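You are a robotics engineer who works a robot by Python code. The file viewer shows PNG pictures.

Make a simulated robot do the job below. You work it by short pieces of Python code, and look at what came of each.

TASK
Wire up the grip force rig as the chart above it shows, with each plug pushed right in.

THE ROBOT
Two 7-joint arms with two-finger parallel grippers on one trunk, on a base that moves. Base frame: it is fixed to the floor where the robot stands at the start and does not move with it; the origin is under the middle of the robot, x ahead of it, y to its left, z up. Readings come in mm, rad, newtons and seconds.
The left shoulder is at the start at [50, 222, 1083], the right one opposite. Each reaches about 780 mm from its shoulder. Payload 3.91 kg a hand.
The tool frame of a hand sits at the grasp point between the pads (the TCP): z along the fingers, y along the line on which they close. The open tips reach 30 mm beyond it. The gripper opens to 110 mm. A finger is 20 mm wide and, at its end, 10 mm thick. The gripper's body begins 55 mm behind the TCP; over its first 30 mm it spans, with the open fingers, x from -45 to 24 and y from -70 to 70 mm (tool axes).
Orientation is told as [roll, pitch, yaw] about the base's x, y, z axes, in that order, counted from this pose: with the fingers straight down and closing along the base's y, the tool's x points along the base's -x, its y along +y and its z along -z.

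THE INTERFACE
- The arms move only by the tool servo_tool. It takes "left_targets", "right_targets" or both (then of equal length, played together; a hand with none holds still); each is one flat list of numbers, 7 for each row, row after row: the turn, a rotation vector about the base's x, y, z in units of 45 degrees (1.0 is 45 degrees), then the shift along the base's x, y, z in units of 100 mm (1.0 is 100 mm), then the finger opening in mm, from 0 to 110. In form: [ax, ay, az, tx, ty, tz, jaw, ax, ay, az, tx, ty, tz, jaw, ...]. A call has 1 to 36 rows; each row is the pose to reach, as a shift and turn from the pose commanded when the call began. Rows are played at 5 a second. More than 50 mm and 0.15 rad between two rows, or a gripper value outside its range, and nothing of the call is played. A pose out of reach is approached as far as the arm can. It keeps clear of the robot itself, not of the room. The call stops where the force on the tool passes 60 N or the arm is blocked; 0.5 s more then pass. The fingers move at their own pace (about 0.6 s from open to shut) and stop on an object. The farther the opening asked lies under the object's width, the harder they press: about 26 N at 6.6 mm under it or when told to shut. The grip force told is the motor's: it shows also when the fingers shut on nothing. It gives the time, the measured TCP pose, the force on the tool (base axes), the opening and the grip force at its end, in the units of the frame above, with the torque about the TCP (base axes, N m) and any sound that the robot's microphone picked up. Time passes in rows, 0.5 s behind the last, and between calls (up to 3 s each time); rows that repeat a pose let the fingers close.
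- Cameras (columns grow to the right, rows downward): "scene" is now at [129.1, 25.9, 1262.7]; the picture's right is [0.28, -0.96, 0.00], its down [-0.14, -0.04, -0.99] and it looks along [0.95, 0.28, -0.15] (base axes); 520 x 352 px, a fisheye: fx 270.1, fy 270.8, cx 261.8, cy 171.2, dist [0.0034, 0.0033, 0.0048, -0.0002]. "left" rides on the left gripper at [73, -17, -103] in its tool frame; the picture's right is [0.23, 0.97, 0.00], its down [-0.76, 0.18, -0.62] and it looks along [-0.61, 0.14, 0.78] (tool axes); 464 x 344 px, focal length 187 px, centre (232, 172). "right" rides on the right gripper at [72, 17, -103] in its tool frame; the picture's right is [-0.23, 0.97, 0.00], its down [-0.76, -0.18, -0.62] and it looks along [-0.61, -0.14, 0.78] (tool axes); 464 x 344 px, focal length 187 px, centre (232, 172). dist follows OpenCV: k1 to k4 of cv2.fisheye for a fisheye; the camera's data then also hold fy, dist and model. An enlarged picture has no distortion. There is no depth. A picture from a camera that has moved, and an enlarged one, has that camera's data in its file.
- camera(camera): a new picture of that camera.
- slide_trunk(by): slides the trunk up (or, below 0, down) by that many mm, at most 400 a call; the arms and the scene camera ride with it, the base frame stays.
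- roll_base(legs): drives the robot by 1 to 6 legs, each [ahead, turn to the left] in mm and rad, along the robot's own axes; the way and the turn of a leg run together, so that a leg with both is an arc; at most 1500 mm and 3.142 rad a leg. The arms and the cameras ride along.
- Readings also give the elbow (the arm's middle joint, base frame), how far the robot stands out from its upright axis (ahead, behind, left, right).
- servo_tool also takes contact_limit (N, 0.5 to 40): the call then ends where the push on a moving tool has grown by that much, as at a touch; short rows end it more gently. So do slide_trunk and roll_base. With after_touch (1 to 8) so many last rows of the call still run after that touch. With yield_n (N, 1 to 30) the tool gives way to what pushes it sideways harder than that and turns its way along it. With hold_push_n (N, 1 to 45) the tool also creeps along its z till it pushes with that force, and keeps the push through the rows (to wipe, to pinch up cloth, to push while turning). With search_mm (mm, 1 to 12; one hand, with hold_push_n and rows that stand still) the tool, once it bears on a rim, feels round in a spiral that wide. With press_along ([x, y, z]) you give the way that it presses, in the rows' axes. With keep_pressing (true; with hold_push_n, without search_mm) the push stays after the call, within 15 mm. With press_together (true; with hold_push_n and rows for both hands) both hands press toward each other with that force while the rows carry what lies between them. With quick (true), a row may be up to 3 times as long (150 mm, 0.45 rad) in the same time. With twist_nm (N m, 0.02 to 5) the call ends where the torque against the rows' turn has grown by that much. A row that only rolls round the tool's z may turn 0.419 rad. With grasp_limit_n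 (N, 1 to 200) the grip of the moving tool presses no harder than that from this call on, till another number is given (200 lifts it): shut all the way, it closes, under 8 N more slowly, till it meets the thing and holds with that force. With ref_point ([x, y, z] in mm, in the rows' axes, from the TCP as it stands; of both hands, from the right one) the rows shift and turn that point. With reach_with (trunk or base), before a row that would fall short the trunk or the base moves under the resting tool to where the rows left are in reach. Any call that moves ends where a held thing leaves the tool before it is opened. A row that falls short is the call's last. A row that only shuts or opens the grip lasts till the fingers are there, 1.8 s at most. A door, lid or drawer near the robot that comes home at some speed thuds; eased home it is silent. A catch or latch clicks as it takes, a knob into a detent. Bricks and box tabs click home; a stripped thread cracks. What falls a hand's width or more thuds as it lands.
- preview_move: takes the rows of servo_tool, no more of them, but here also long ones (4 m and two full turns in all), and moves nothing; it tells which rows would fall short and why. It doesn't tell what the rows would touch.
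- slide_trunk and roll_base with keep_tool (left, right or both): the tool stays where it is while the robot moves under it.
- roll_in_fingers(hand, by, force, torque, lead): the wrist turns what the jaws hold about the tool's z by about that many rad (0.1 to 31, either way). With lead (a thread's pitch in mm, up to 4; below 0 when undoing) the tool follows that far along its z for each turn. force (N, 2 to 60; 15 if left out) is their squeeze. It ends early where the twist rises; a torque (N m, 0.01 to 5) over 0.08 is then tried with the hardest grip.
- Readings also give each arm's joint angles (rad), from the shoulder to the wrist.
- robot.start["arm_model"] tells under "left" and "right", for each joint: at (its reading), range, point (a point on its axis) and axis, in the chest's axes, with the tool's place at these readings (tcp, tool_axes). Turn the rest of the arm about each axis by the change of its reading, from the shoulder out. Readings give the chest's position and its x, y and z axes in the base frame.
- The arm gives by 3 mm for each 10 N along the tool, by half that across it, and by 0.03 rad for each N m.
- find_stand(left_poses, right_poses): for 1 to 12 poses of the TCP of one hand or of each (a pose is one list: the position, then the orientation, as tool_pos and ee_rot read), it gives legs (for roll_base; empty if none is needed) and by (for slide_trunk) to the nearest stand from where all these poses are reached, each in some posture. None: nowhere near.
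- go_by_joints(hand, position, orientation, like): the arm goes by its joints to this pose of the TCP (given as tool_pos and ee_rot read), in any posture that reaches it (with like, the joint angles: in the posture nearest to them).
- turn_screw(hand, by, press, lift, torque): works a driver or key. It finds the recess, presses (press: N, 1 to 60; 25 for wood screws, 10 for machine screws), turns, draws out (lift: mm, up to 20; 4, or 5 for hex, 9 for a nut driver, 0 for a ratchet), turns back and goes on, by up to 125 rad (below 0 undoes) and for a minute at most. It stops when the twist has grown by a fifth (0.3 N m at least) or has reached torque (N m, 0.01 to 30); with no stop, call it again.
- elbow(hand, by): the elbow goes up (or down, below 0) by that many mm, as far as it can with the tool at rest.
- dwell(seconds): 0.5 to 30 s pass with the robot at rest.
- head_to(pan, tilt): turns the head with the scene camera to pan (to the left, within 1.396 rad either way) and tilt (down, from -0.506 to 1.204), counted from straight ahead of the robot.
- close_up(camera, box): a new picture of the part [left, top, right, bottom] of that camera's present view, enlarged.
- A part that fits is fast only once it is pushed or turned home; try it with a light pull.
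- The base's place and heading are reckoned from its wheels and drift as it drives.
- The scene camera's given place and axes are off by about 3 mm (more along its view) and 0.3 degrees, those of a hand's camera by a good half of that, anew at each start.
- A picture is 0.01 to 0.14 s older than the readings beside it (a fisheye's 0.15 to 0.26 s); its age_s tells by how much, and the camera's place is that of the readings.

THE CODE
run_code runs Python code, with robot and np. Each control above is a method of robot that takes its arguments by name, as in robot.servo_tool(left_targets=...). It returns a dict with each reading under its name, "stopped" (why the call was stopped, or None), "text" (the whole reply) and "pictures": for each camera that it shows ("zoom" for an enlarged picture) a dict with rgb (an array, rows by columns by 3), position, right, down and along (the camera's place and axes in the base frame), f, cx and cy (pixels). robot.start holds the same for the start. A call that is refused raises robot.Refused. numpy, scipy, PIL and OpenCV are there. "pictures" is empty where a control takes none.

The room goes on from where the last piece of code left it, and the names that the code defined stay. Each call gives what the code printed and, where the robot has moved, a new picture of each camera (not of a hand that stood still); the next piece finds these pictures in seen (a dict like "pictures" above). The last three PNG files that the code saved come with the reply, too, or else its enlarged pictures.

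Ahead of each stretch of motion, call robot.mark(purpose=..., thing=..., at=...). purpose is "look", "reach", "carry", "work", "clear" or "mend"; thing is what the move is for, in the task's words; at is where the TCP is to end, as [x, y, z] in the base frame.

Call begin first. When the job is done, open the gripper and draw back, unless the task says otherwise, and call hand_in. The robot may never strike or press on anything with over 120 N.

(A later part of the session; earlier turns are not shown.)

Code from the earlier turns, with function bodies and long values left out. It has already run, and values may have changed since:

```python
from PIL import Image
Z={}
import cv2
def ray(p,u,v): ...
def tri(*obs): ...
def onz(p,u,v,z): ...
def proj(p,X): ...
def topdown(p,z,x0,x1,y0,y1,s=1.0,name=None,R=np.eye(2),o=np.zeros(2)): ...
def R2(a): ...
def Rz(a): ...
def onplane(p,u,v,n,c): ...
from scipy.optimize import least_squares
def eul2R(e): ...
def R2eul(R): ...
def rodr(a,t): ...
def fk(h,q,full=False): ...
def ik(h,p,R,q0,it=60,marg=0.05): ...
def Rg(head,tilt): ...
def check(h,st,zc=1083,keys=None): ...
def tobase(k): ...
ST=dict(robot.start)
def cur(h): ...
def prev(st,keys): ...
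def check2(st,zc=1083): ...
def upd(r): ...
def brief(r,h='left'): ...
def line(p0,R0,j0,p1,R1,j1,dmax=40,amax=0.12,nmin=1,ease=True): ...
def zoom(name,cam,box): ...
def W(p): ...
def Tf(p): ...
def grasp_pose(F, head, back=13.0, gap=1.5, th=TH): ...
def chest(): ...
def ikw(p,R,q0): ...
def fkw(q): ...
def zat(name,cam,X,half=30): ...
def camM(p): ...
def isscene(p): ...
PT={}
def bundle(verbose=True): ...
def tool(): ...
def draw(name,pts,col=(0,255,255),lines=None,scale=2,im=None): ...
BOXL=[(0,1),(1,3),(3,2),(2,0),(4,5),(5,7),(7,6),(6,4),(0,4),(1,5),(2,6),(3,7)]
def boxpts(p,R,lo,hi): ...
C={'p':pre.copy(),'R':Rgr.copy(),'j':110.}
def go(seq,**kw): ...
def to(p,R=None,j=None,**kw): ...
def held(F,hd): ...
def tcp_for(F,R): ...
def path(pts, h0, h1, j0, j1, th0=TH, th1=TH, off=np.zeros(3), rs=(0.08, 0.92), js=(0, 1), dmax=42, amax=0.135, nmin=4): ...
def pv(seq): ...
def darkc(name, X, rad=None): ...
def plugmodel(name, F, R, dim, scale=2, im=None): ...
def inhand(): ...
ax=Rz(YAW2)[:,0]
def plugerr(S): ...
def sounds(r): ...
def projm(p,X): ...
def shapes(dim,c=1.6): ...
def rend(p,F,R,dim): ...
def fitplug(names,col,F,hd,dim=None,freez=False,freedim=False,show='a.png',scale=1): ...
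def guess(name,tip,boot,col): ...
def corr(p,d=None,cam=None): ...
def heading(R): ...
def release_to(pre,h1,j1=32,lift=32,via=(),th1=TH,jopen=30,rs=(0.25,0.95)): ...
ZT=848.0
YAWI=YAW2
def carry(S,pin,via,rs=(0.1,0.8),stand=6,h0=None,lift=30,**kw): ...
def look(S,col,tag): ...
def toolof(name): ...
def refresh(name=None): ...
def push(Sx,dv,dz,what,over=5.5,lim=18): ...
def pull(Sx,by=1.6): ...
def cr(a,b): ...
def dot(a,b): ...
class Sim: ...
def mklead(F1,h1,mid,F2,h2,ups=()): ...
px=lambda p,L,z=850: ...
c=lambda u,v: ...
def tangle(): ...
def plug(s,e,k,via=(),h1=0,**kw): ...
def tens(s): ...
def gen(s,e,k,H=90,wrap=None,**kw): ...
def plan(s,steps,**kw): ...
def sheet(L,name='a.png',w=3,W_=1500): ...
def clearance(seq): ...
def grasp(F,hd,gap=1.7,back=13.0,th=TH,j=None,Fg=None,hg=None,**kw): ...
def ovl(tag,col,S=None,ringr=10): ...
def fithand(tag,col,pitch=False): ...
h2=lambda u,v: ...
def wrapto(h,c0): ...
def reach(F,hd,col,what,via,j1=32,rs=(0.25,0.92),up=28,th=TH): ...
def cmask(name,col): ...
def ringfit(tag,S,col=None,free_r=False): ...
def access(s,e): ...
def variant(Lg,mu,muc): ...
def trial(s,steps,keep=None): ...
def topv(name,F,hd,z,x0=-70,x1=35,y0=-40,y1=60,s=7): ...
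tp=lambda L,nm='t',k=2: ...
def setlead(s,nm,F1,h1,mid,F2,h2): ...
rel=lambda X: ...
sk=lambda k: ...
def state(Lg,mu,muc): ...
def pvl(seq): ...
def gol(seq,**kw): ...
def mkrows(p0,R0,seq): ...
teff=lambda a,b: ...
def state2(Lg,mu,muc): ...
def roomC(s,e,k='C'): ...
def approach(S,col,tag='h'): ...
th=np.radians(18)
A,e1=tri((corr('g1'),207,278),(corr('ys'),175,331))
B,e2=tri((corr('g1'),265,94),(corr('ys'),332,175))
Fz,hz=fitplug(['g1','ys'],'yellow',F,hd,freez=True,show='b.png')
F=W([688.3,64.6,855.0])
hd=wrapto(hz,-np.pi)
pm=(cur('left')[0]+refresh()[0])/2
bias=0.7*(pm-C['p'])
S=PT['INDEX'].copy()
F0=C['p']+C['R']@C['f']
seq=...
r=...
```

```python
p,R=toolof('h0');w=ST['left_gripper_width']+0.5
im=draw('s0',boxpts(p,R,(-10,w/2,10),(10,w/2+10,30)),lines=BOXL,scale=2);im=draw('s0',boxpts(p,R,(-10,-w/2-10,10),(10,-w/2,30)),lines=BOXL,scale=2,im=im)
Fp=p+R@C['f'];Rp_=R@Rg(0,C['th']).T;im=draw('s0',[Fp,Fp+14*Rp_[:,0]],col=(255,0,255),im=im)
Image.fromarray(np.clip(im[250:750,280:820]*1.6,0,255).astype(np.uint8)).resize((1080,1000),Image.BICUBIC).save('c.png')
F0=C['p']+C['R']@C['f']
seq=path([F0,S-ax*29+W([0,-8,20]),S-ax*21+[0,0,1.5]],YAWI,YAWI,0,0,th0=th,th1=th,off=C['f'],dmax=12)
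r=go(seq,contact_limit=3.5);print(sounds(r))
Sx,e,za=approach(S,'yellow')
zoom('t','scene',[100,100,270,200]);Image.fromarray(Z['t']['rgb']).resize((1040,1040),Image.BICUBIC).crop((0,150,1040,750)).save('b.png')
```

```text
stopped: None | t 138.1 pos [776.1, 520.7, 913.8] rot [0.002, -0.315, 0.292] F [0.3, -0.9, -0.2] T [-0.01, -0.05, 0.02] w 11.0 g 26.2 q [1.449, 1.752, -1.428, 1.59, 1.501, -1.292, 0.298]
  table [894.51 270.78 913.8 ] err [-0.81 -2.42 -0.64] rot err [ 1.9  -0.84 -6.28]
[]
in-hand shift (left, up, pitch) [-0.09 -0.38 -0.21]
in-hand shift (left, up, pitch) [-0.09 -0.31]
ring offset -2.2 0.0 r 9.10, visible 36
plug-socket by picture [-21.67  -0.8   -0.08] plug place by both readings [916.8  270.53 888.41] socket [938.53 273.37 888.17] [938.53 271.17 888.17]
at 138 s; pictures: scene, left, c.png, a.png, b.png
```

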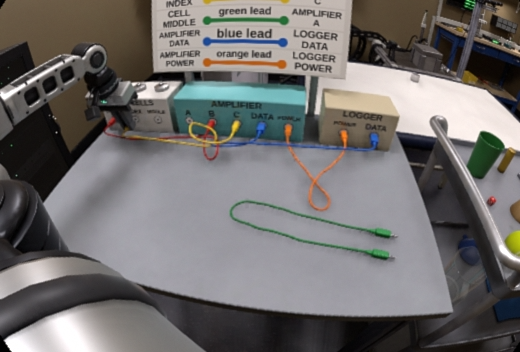

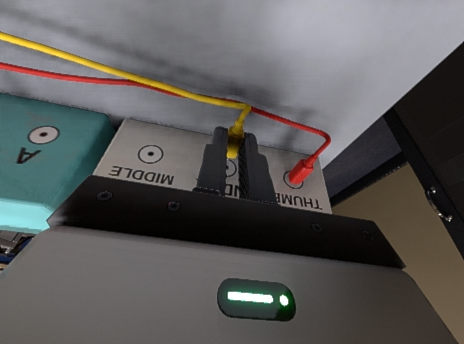

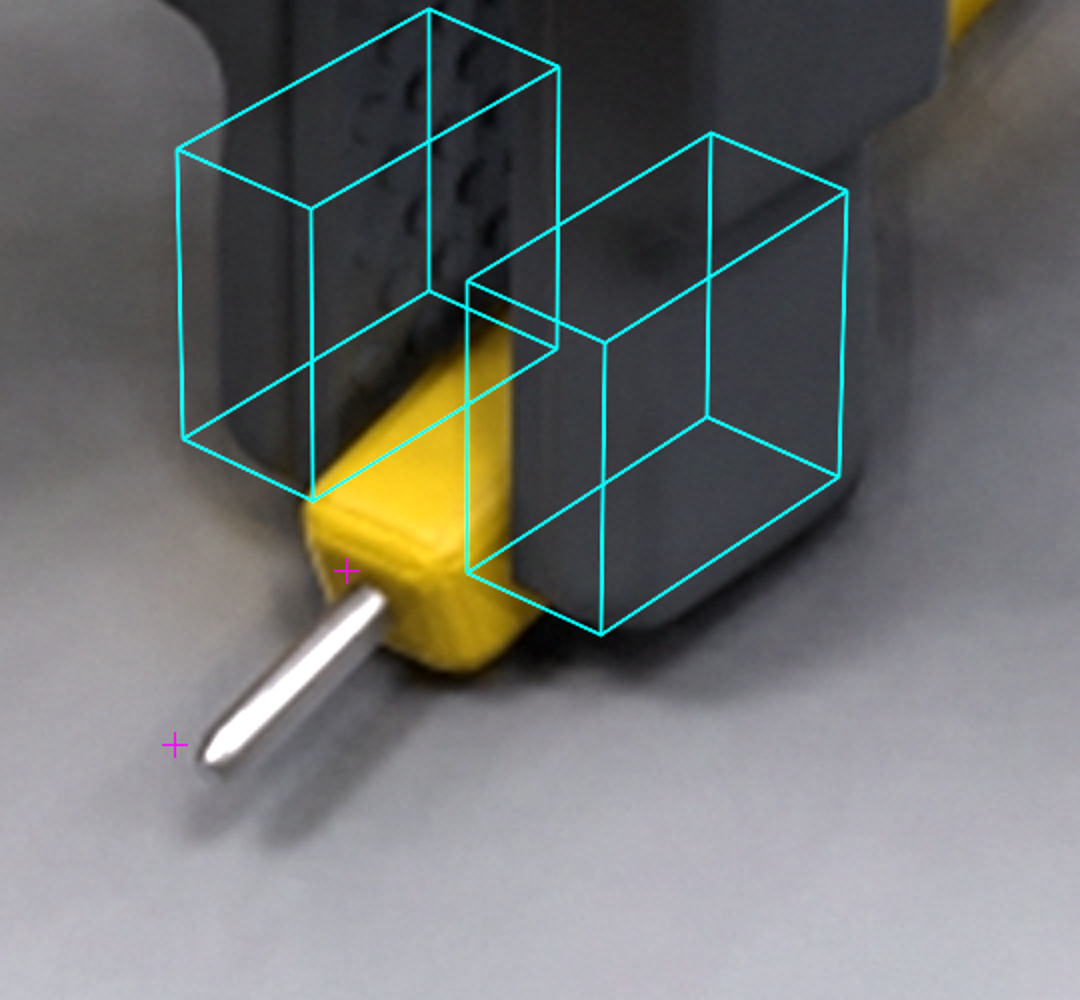

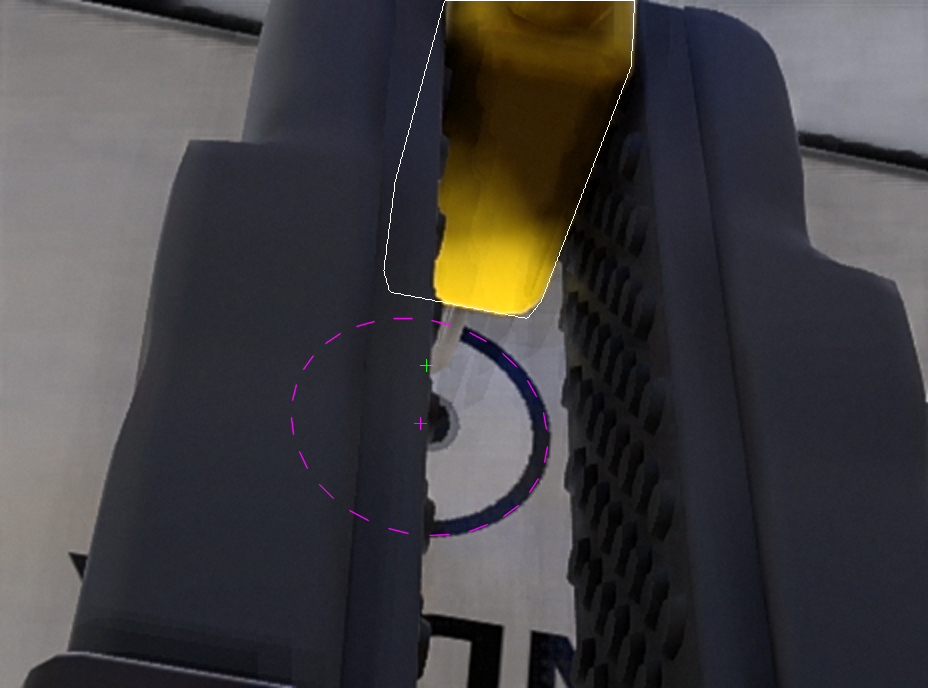

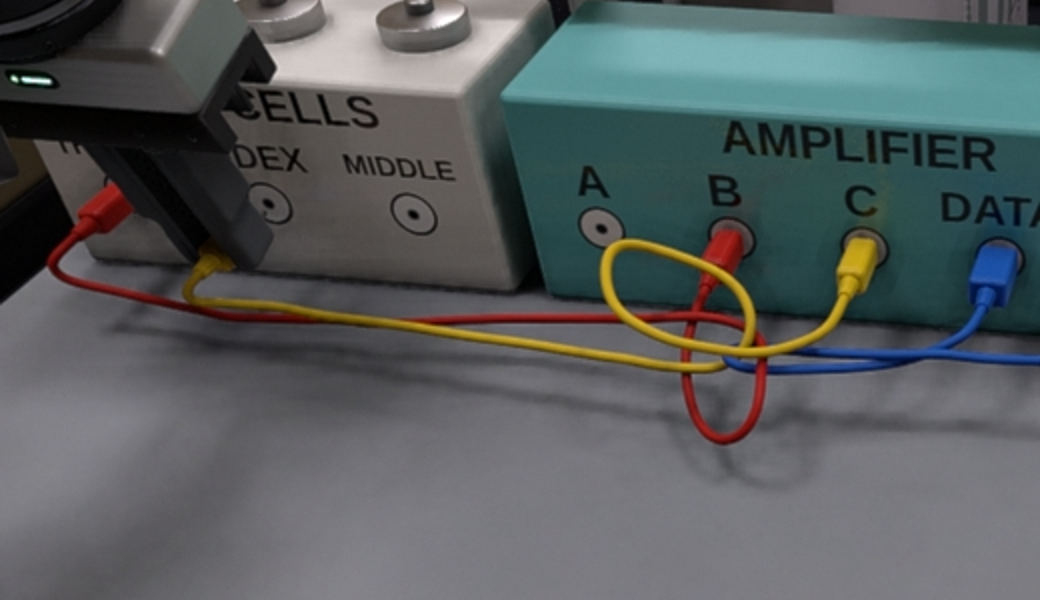

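```python
zat('s1','scene',S-ax*6,8);Image.fromarray(np.clip(Z['s1']['rgb']*1.5,0,255).astype(np.uint8)).resize((1040,1040),Image.BICUBIC).save('b.png')
print(Z['s1']['f'])
```

```text
1939.8
at 138 s; pictures: b.png
```

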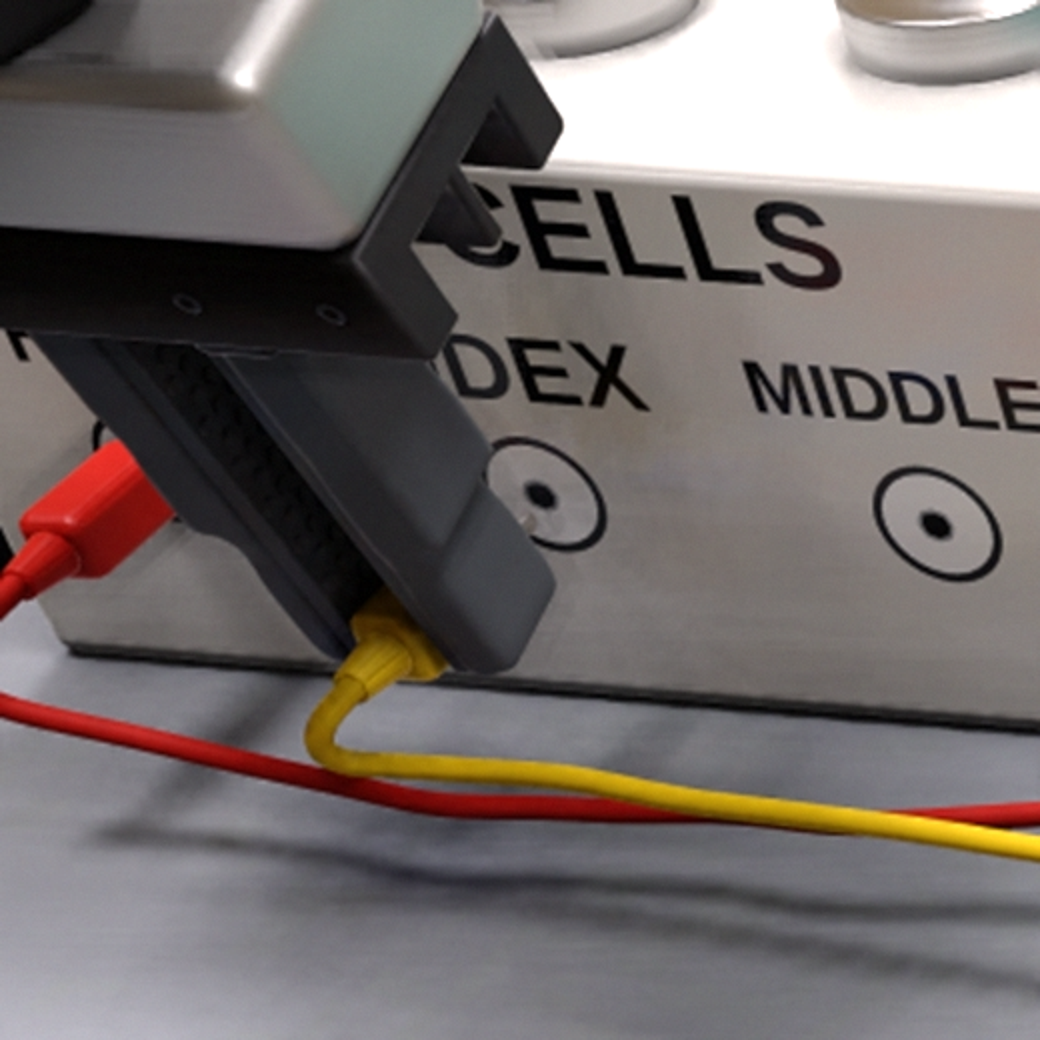

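```python
def reloff(S,views):
    Ry=Rz(YAWI);res=lambda x:np.concatenate([(proj(corr(n),S+Ry@x)-proj(corr(n),S)-(np.array(a_)-b_)/2)/sg for n,a_,b_,sg in views])
    s=least_squares(res,[-5,0,0]);print('pin tip - hole',s.x,s.fun);return s.x
x=reloff(S,[('h',(433,366),(427,423),2),('s1',(533,519),(541,495),1)])
dv=-(x[1]+e[1]-0.3)/2;dz=(-x[2]+1.3)/2;print(dv,dz)
if abs(dv)<2.5 and abs(dz)<3:
    r=push(Sx-ax*2,dv,dz,'yellow plug into CELL INDEX',lim=16)
    if any('snap' in s for s in sounds(r)): r=pull(Sx,2.2)
```

```text
pin tip - hole [-4.95 -0.68 -1.78] [-0.19  0.6  -0.13  0.64]
0.890895765169618 1.5382042261844355
stopped: stopped in row 9 (left hand): the force on the tool changed by as much as was asked; the commanded pose now lies on the row's line, as far along as the tool got | t 140.7 pos [794.3, 526.6, 914.7] rot [-0.004, -0.306, 0.296] F [-2.4, -4.1, 2.5] T [-0.08, 0.0, -0.01] w 11.0 g 25.8 q [1.443, 1.682, -1.405, 1.489, 1.504, -1.314, 0.269]
  table [913.64 271.09 914.7 ] err [-6.85 -3.04 -1.28] rot err [-3.81  8.16 -4.12]
F table [-3.49 -3.22  2.5 ] plug-socket [-0.89 -0.22  1.27] ['heard: snap']
stopped: None | t 141.4 pos [794.1, 526.4, 914.3] rot [0.006, -0.317, 0.294] F [2.7, -2.1, 1.5] T [-0.02, -0.11, 0.01] w 11.0 g 25.9 q [1.442, 1.689, -1.407, 1.506, 1.494, -1.302, 0.278]
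  table [913.39 270.96 914.3 ] err [ 1.95 -0.13 -0.4 ] rot err [  9.5  -11.02   1.06]
pull: F table [ 1.97 -2.8   1.5 ] plug-socket [-2.87 -0.09  1.11] []
at 141 s; pictures: scene, left
```

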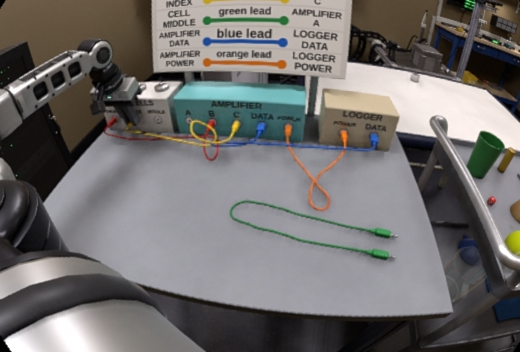

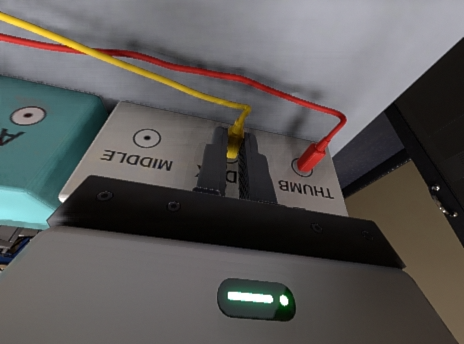

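```python
Z['S']=robot.camera(camera='scene')['pictures']['scene']
F,hd=guess('S',(397,236),(370,231),'green');zat('gs','scene',F-15*Rz(hd)[:,0],20)
F,hd=fitplug(['gs'],'green',F,hd,show='b.png');hd=wrapto(hd,-1.5);Fs=F.copy()
th=np.radians(20)
out=reach(F,hd,'green','green lead, first plug',[W([820,220,975]),W([720,-220,945])],th=th,rs=(0.25,0.95))
if out: F,hd=out
zoom('t','scene',[100,100,270,200]);Image.fromarray(Z['t']['rgb']).resize((1040,1040),Image.BICUBIC).crop((0,150,1040,750)).save('c.png')
```

```text
green front [ 695.16 -307.98  853.8 ] heading(table) -100.6 dim [27.5 11.2 11.6 14. ] x [-0.04  0.04 -0.89]
clear (np.float64(24.8), np.float64(29.7))
20 rows: every row is in reach
stopped: None | t 145.9 pos [753.7, -66.1, 909.0] rot [0.003, -0.356, -1.459] F [-0.4, -1.0, -0.6] T [-0.02, 0.02, -0.02] w 32.2 g 0.0 q [1.463, 0.553, -1.405, 1.888, 1.504, -1.346, 0.023]
  table [ 701.36 -283.78  909.  ] err [ 1.9   1.34 -0.31] rot err [-7.33 -1.49  1.42]
[]
green front [ 695.42 -311.17  853.8 ] heading(table) -100.4 dim [27.5 11.2 11.6 14. ] x [ 1.13 -2.98  0.09]
at 146 s; pictures: scene, left, b.png, a.png, c.png
```

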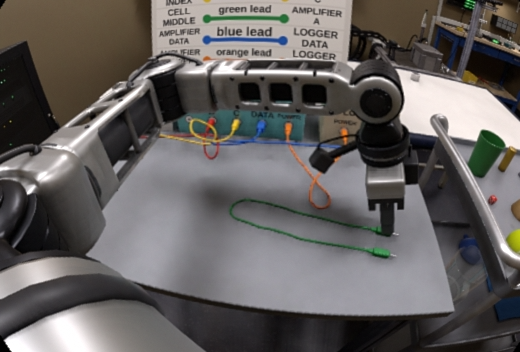

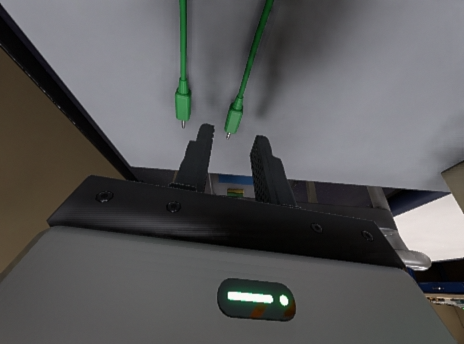

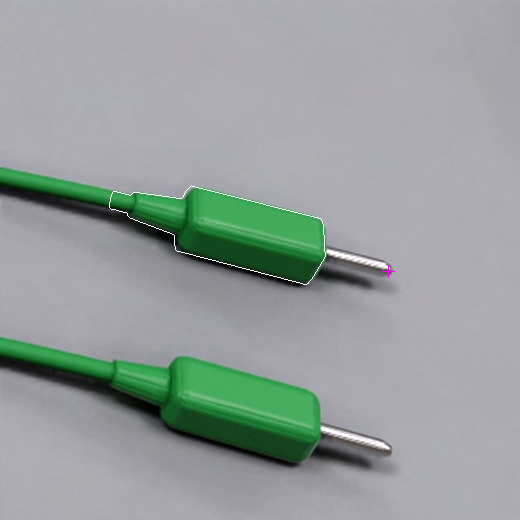

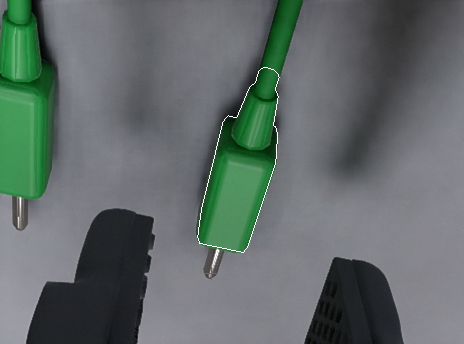

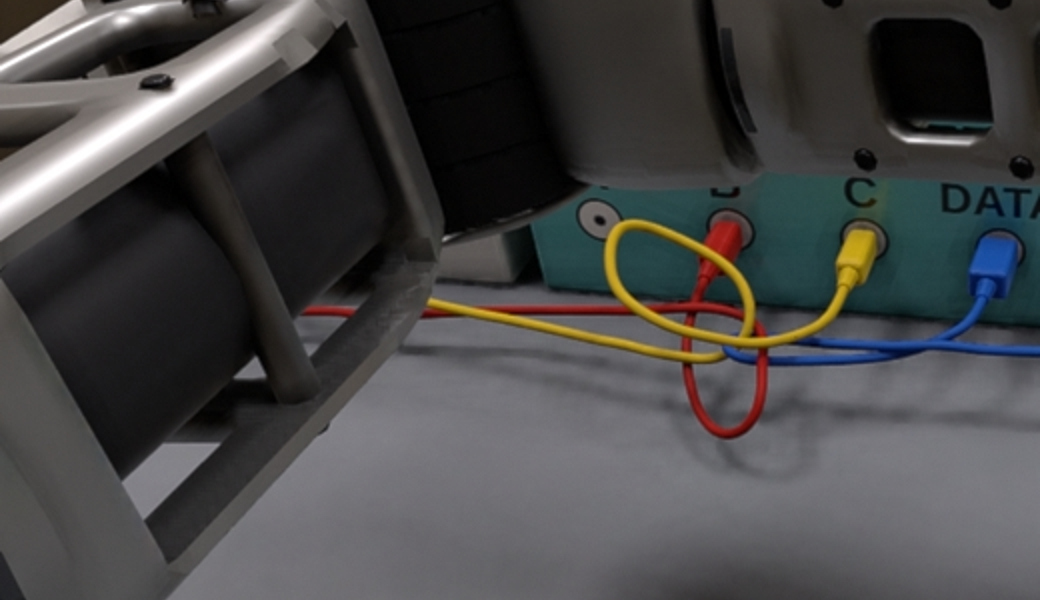

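```python
pm=(cur('left')[0]+refresh()[0])/2;bias=0.7*(pm-C['p']);print('bias',Tf(bias))
r=grasp(F,hd,th=th,gap=2.0-bias[2],Fg=F-bias,back=13.5);fithand('h0','green',True);fithand('h0','green')
zat('s0','scene',F-10*Rz(hd)[:,0],16)
def sidecheck():
    p,R=toolof('h0');w=ST['left_gripper_width']+0.5
    im=draw('s0',boxpts(p,R,(-10,w/2,10),(10,w/2+10,30)),lines=BOXL,scale=2);im=draw('s0',boxpts(p,R,(-10,-w/2-10,10),(10,-w/2,30)),lines=BOXL,scale=2,im=im)
    Fp=p+R@C['f'];Rp_=R@Rg(0,C['th']).T;im=draw('s0',[Fp,Fp+14*Rp_[:,0],Fp-37.5*Rp_[:,0]],col=(255,0,255),im=im)
    Image.fromarray(np.clip(im[300:760,200:860]*1.6,0,255).astype(np.uint8)).resize((990,690),Image.BICUBIC).save('c.png')
sidecheck()
S=W([936.9,203.6,888.8]);F0=C['p']+C['R']@C['f']
seq=path([F0,F0+[0,0,28],W([750,-80,ZT+115]),W([865,180,ZT+100]),S-ax*24+[0,0,24],S-ax*20+[0,0,1.0]],hd,YAWI,0,0,th0=th,th1=th,off=C['f'],rs=(0.08,0.72));print(len(seq),clearance(seq))
if r['left_gripper_width']>8 and pv(seq):
    robot.mark(purpose='carry',thing='green lead, first plug, to CELL MIDDLE',at=[float(x) for x in tcp_for(S,Rg(YAWI,th))])
    r=go(seq);print(sounds(r));Sx,e,za=approach(S,'green')
    zat('s1','scene',S-ax*6,8);Image.fromarray(np.clip(Z['s1']['rgb']*1.5,0,255).astype(np.uint8)).resize((1040,1040),Image.BICUBIC).crop((200,200,840,840)).save('b.png')
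```

```text
bias [1.25 1.06 0.46]
clear (np.float64(175.3), np.float64(1.5))
stopped: None | t 147.5 pos [752.9, -70.6, 880.9] rot [0.004, -0.358, -1.449] F [0.5, 0.1, 1.5] T [0.0, 0.0, -0.01] w 10.8 g 25.4 q [1.41, 0.546, -1.436, 1.885, 1.442, -1.304, 0.031]
  table [ 699.28 -287.85  880.9 ] err [ 0.81  1.01 -0.25] rot err [-9.46 -2.11  8.25]
f [-13.71   0.27  34.1 ] gap 1.347969206070843
in-hand shift (left, up, pitch) [ 0.74 -0.19  0.33]
in-hand shift (left, up, pitch) [ 0.76 -0.17]
20 (np.float64(26.1), np.float64(15.5))
20 rows: every row is in reach
stopped: None | t 151.8 pos [795.2, 458.1, 916.6] rot [0.007, -0.362, 0.301] F [0.1, -0.1, -0.7] T [0.0, -0.01, 0.0] w 10.7 g 25.9 q [1.395, 1.703, -1.347, 1.773, 1.412, -1.307, 0.552]
  table [894.45 205.33 916.6 ] err [ 2.09  2.57 -0.73] rot err [  6.6  -12.91   4.53]
[]
in-hand shift (left, up, pitch) [-0.6  -1.29 -4.1 ]
in-hand shift (left, up, pitch) [-0.54 -0.14]
ring offset 1.0 1.0 r 9.10, visible 39
plug-socket by picture [-18.21   1.65   0.11] plug place by both readings [919.02 206.05 889.58] socket [936.9 203.6 888.8] [936.9 204.6 889.8]
at 152 s; pictures: scene, left, c.png, a.png, b.png
```

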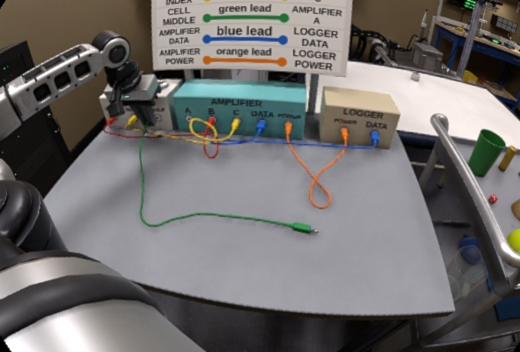

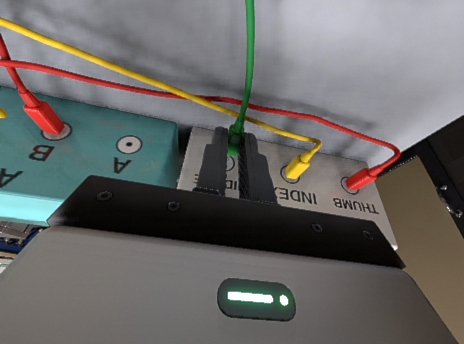

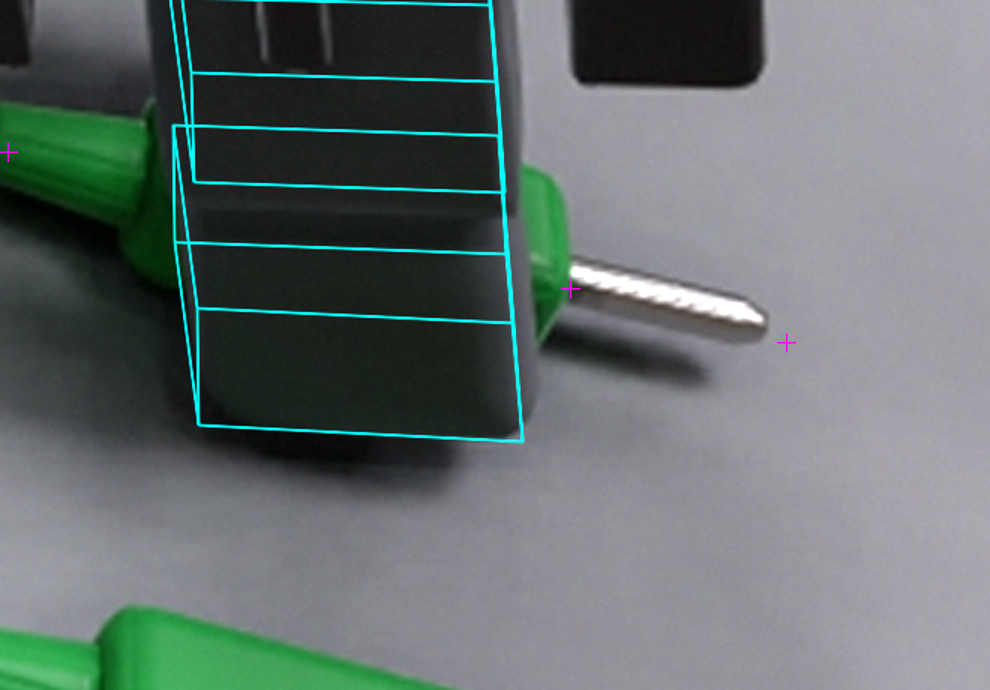

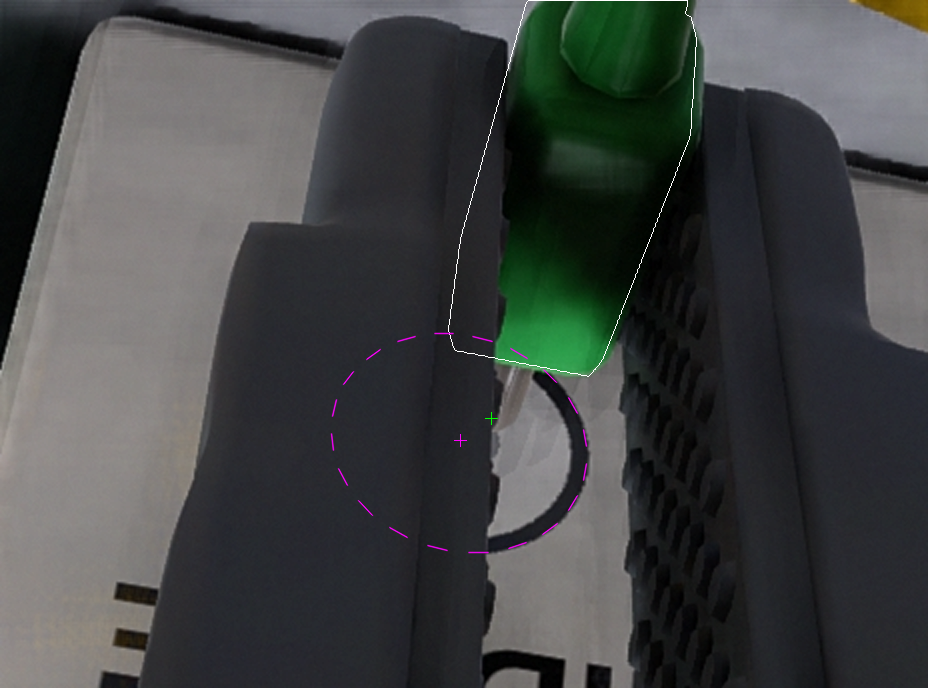

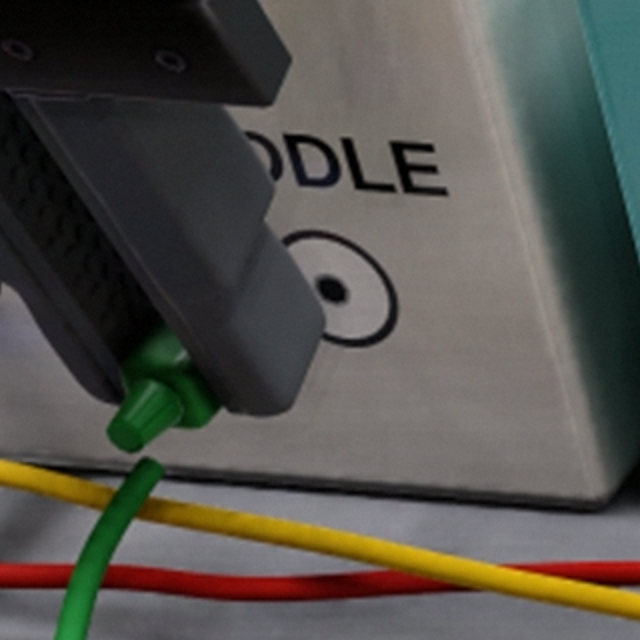

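```python
Sx,e,za=approach(S,'green')
zat('s1','scene',S-ax*6,8);Image.fromarray(np.clip(Z['s1']['rgb']*1.5,0,255).astype(np.uint8)).resize((1040,1040),Image.BICUBIC).crop((200,200,840,840)).save('b.png')
zat('hb','left',inhand()[0]-ax*40,40);Image.fromarray(np.clip(Z['hb']['rgb']*1.5,0,255).astype(np.uint8)).save('c.png')
```

```text
in-hand shift (left, up, pitch) [-0.11 -1.21 -4.5 ]
in-hand shift (left, up, pitch) [0. 0.]
ring offset 1.0 1.0 r 9.10, visible 39
plug-socket by picture [-18.21   1.65   0.11] plug place by both readings [918.68 206.21 889.91] socket [936.9 203.6 888.8] [936.9 204.6 889.8]
at 152 s; pictures: a.png, b.png, c.png
```

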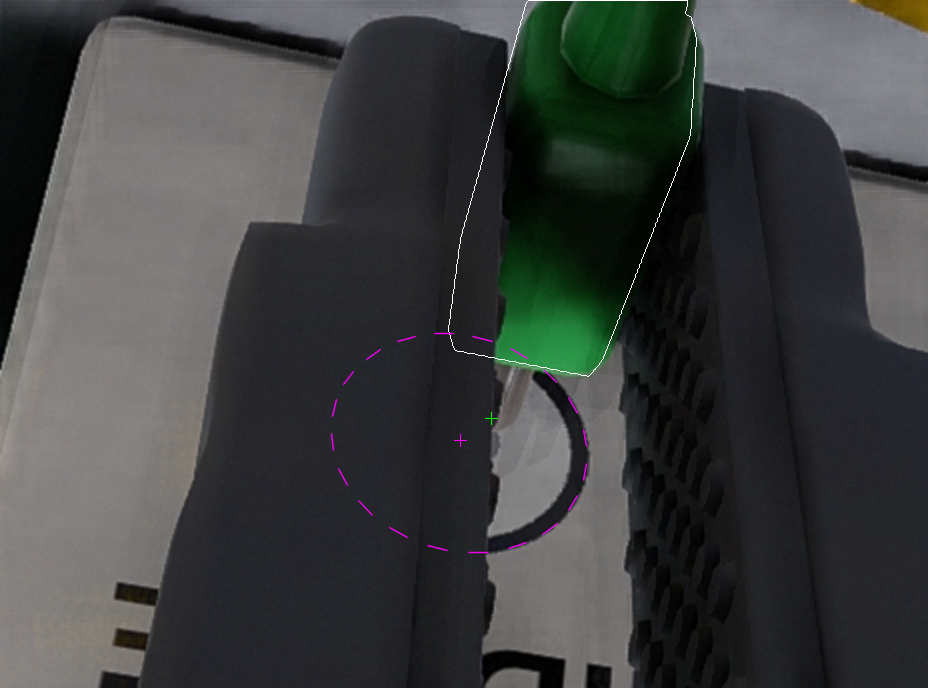

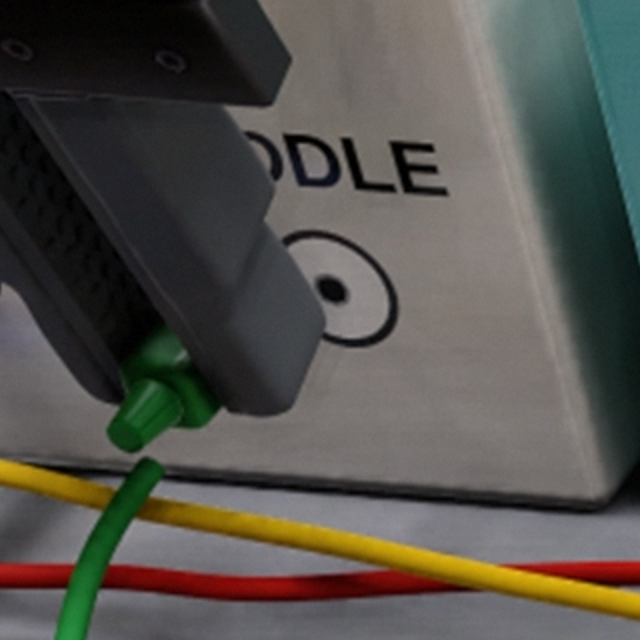

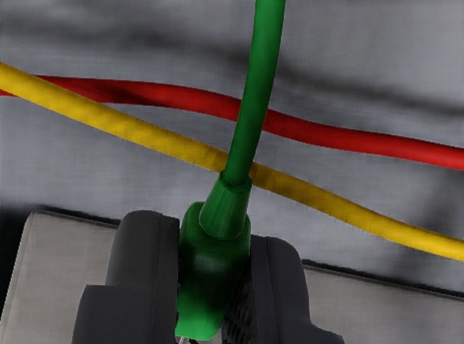

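```python
r=upd(robot.dwell(seconds=0.5));brief(r)
zat('h','left',S-ax*12,29);refresh('h');C['f']=C['f']+[0,0.5,0]
Sx=ringfit('h',S,'green');Image.fromarray(ovl('h','green',Sx,10.4)).save('a.png');e=plugerr(Sx);print(e,Tf(inhand()[0]),Tf(np.array(r['left_tool_pos'])+eul2R(r['left_ee_rot'])@C['f']),Tf(Sx))
zat('s1','scene',S-ax*6,8);Image.fromarray(np.clip(Z['s1']['rgb']*1.5,0,255).astype(np.uint8)).resize((1040,1040),Image.BICUBIC).crop((200,200,840,840)).save('b.png')
```

```text
stopped: None | t 152.3 pos [794.8, 457.7, 916.7] rot [0.007, -0.36, 0.301] F [-0.3, -0.7, -0.3] T [0.03, -0.01, 0.0] w 10.7 g 26.0 q [1.395, 1.705, -1.347, 1.775, 1.412, -1.307, 0.553]
ring offset 1.2 1.4 r 9.10, visible 40
[-18.7    1.71  -0.24] [918.19 206.48 889.96] [918.79 206.12 889.3 ] [936.9 204.8 890.2]
at 152 s; pictures: scene, a.png, b.png
```

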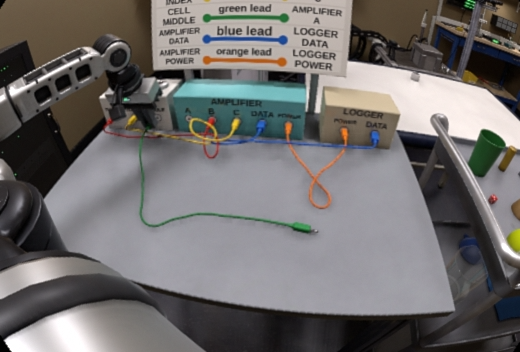

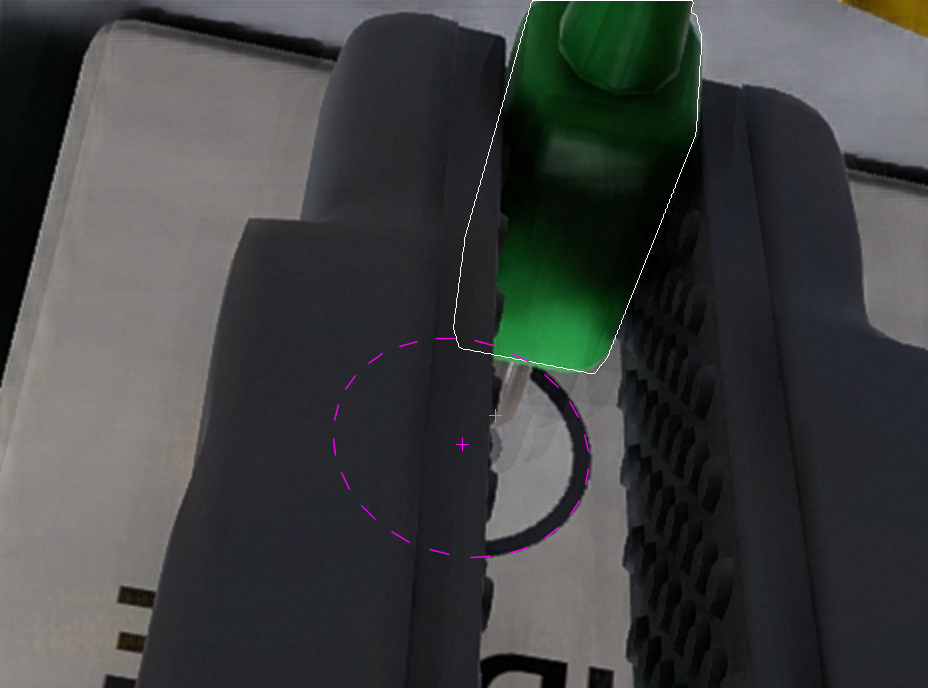

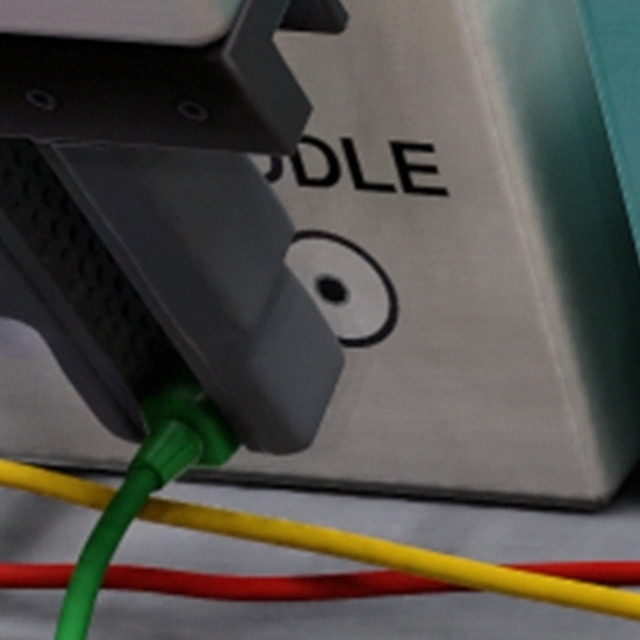

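```python
r=push(Sx,-1.5,-0.4,'green plug into CELL MIDDLE',lim=16)
if any('snap' in s for s in sounds(r)): r=pull(Sx,2.4)
zoom('t','scene',[130,100,330,250]);Image.fromarray(Z['t']['rgb']).resize((1040,1040),Image.BICUBIC).save('b.png')
```

```text
stopped: None | t 154.6 pos [815.0, 461.6, 916.9] rot [0.011, -0.341, 0.3] F [-9.6, -3.5, -2.5] T [-0.15, 0.29, 0.01] w 10.7 g 25.9 q [1.391, 1.625, -1.333, 1.665, 1.412, -1.332, 0.517]
  table [914.41 202.88 916.9 ] err [-2.15  1.57 -0.03] rot err [10.33  8.09  4.82]
F table [-10.2   -0.54  -2.5 ] plug-socket [ 1.82 -0.76 -1.16] ['heard: snap']
stopped: None | t 155.4 pos [814.9, 461.5, 916.5] rot [0.009, -0.357, 0.303] F [1.2, 2.0, -4.2] T [-0.04, 0.11, 0.08] w 10.7 g 26.0 q [1.388, 1.637, -1.335, 1.684, 1.405, -1.316, 0.527]
  table [914.28 202.81 916.5 ] err [ 2.27  1.52 -0.43] rot err [ 8.48 -7.9   7.21]
pull: F table [ 1.73  1.56 -4.2 ] plug-socket [ 2.14 -0.82 -1.17] []
at 155 s; pictures: scene, left, b.png
```

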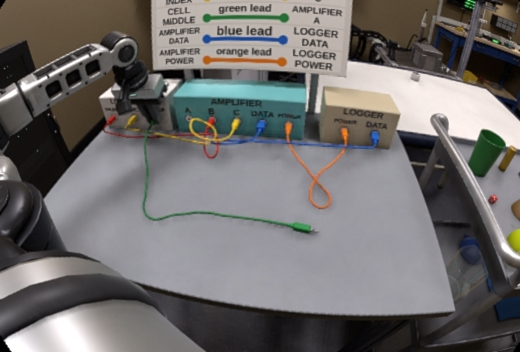

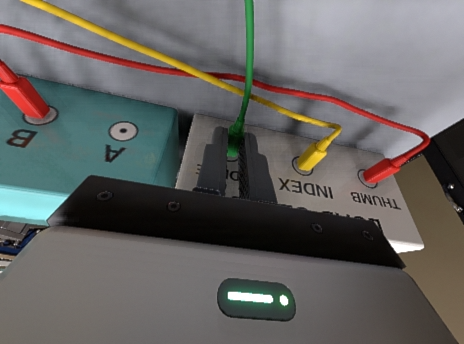

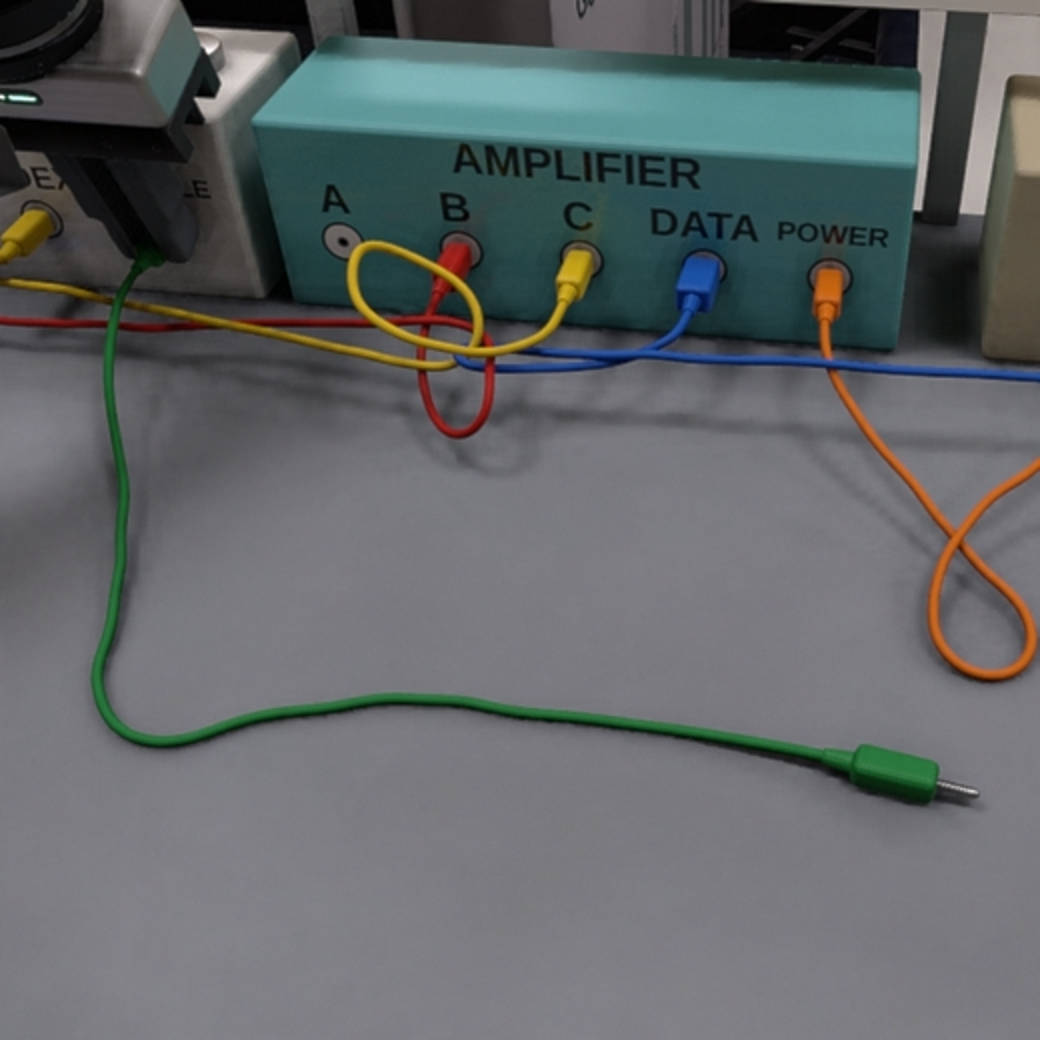

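```python
F,hd=guess('t',(979/2,794/2),(822/2,755/2),'green');zat('gs','scene',F-15*Rz(hd)[:,0],20)
F,hd=fitplug(['gs'],'green',F,hd,show=None);hd=wrapto(hd,-1.5)
th=np.radians(20)
out=reach(F,hd,'green','green lead, second plug',[W([825,175,975]),W([705,-90,945])],th=th,rs=(0.25,0.95))
if out: F,hd=out
```

```text
green front [ 689.81 -168.29  853.8 ] heading(table) -99.1 dim [27.5 11.2 11.6 14. ] x [-0.21 -0.04  0.02]
clear (np.float64(22.5), np.float64(29.7))
19 rows: every row is in reach
stopped: None | t 159.5 pos [706.2, 66.8, 909.1] rot [0.002, -0.355, -1.426] F [-0.3, 0.6, 0.6] T [-0.01, -0.01, 0.02] w 31.9 g 0.0 q [1.484, 1.066, -1.429, 2.271, 1.602, -1.293, -0.07]
  table [ 694.83 -142.8   909.1 ] err [ 1.35  2.53 -0.21] rot err [-6.15 -0.94  6.96]
[]
green front [ 689.15 -169.74  853.8 ] heading(table) -98.6 dim [27.5 11.2 11.6 14. ] x [-0.31 -1.59  0.19]
at 160 s; pictures: scene, left, a.png
```

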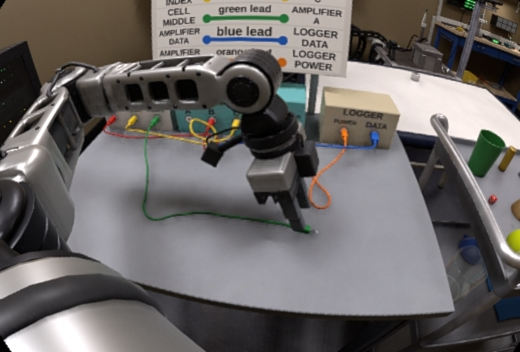

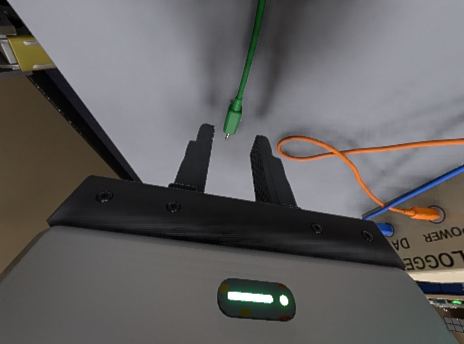

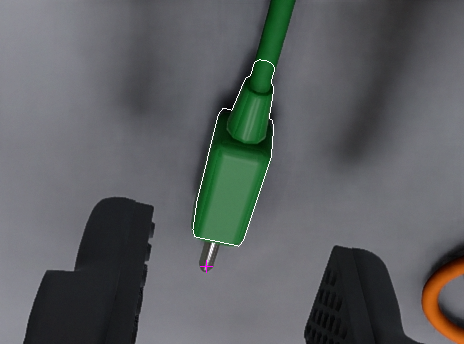

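```python
pm=(cur('left')[0]+refresh()[0])/2;bias=0.7*(pm-C['p']);print('bias',Tf(bias))
r=grasp(F,hd,th=th,gap=2.0-bias[2],Fg=F-bias,back=13.5);fithand('h0','green',True);fithand('h0','green')
zat('s0','scene',F-10*Rz(hd)[:,0],16);sidecheck();f_keep=C['f'].copy()
S=W([938.0,118.0,888.9]);F0=C['p']+C['R']@C['f']
seq=path([F0,F0+[0,0,28],W([765,40,ZT+112]),W([872,126,ZT+100]),S-ax*24+[0,0,22],S-ax*20+[0,0,0.7]],hd,YAWI,0,0,th0=th,th1=th,off=C['f'],rs=(0.08,0.72));seq+=[seq[-1]];print(len(seq),clearance(seq))
if r['left_gripper_width']>8 and pv(seq):
    robot.mark(purpose='carry',thing='green lead, second plug, to AMPLIFIER A',at=[float(x) for x in tcp_for(S,Rg(YAWI,th))])
    r=go(seq);print(sounds(r))
    zat('h','left',S-ax*12,29);refresh('h')
    Sx=ringfit('h',S,'green');Image.fromarray(ovl('h','green',Sx,10.4)).save('a.png');e=plugerr(Sx);print(e,Tf(inhand()[0]),Tf(np.array(r['left_tool_pos'])+eul2R(r['left_ee_rot'])@C['f']),Tf(Sx))
    zat('s1','scene',S-ax*6,8);Image.fromarray(np.clip(Z['s1']['rgb']*1.5,0,255).astype(np.uint8)).resize((1040,1040),Image.BICUBIC).crop((200,200,840,840)).save('b.png')
```

```text
bias [ 0.93  1.79 -0.38]
clear (np.float64(183.0), np.float64(2.4))
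stopped: None | t 161.0 pos [705.8, 62.0, 883.3] rot [0.003, -0.358, -1.428] F [0.1, -0.7, 1.1] T [-0.01, -0.03, -0.01] w 10.8 g 26.0 q [1.422, 1.058, -1.464, 2.272, 1.52, -1.243, -0.063]
  table [ 693.04 -147.27  883.3 ] err [1.25 0.77 1.31] rot err [-9.26 -1.42 -2.32]
f [-11.9   -0.8   35.76] gap 3.5112208577168076
in-hand shift (left, up, pitch) [0.34 2.92 1.08]
in-hand shift (left, up, pitch) [0.37 2.96]
19 (np.float64(23.9), np.float64(16.6))
19 rows: every row is in reach
stopped: None | t 165.0 pos [822.0, 376.7, 916.9] rot [0.004, -0.356, 0.303] F [0.0, -0.4, 0.1] T [0.0, 0.01, 0.0] w 10.8 g 25.8 q [1.372, 1.532, -1.309, 1.862, 1.325, -1.386, 0.803]
  table [896.25 119.65 916.9 ] err [1.66 2.1  0.73] rot err [ 3.78 -6.92  5.48]
[]
ring offset -1.0 0.8 r 9.10, visible 32
[-16.58   2.85   0.13] [921.42 119.82 889.83] [919.84 120.29 890.49] [938.  117.  889.7]
at 165 s; pictures: scene, left, c.png, a.png, b.png
```

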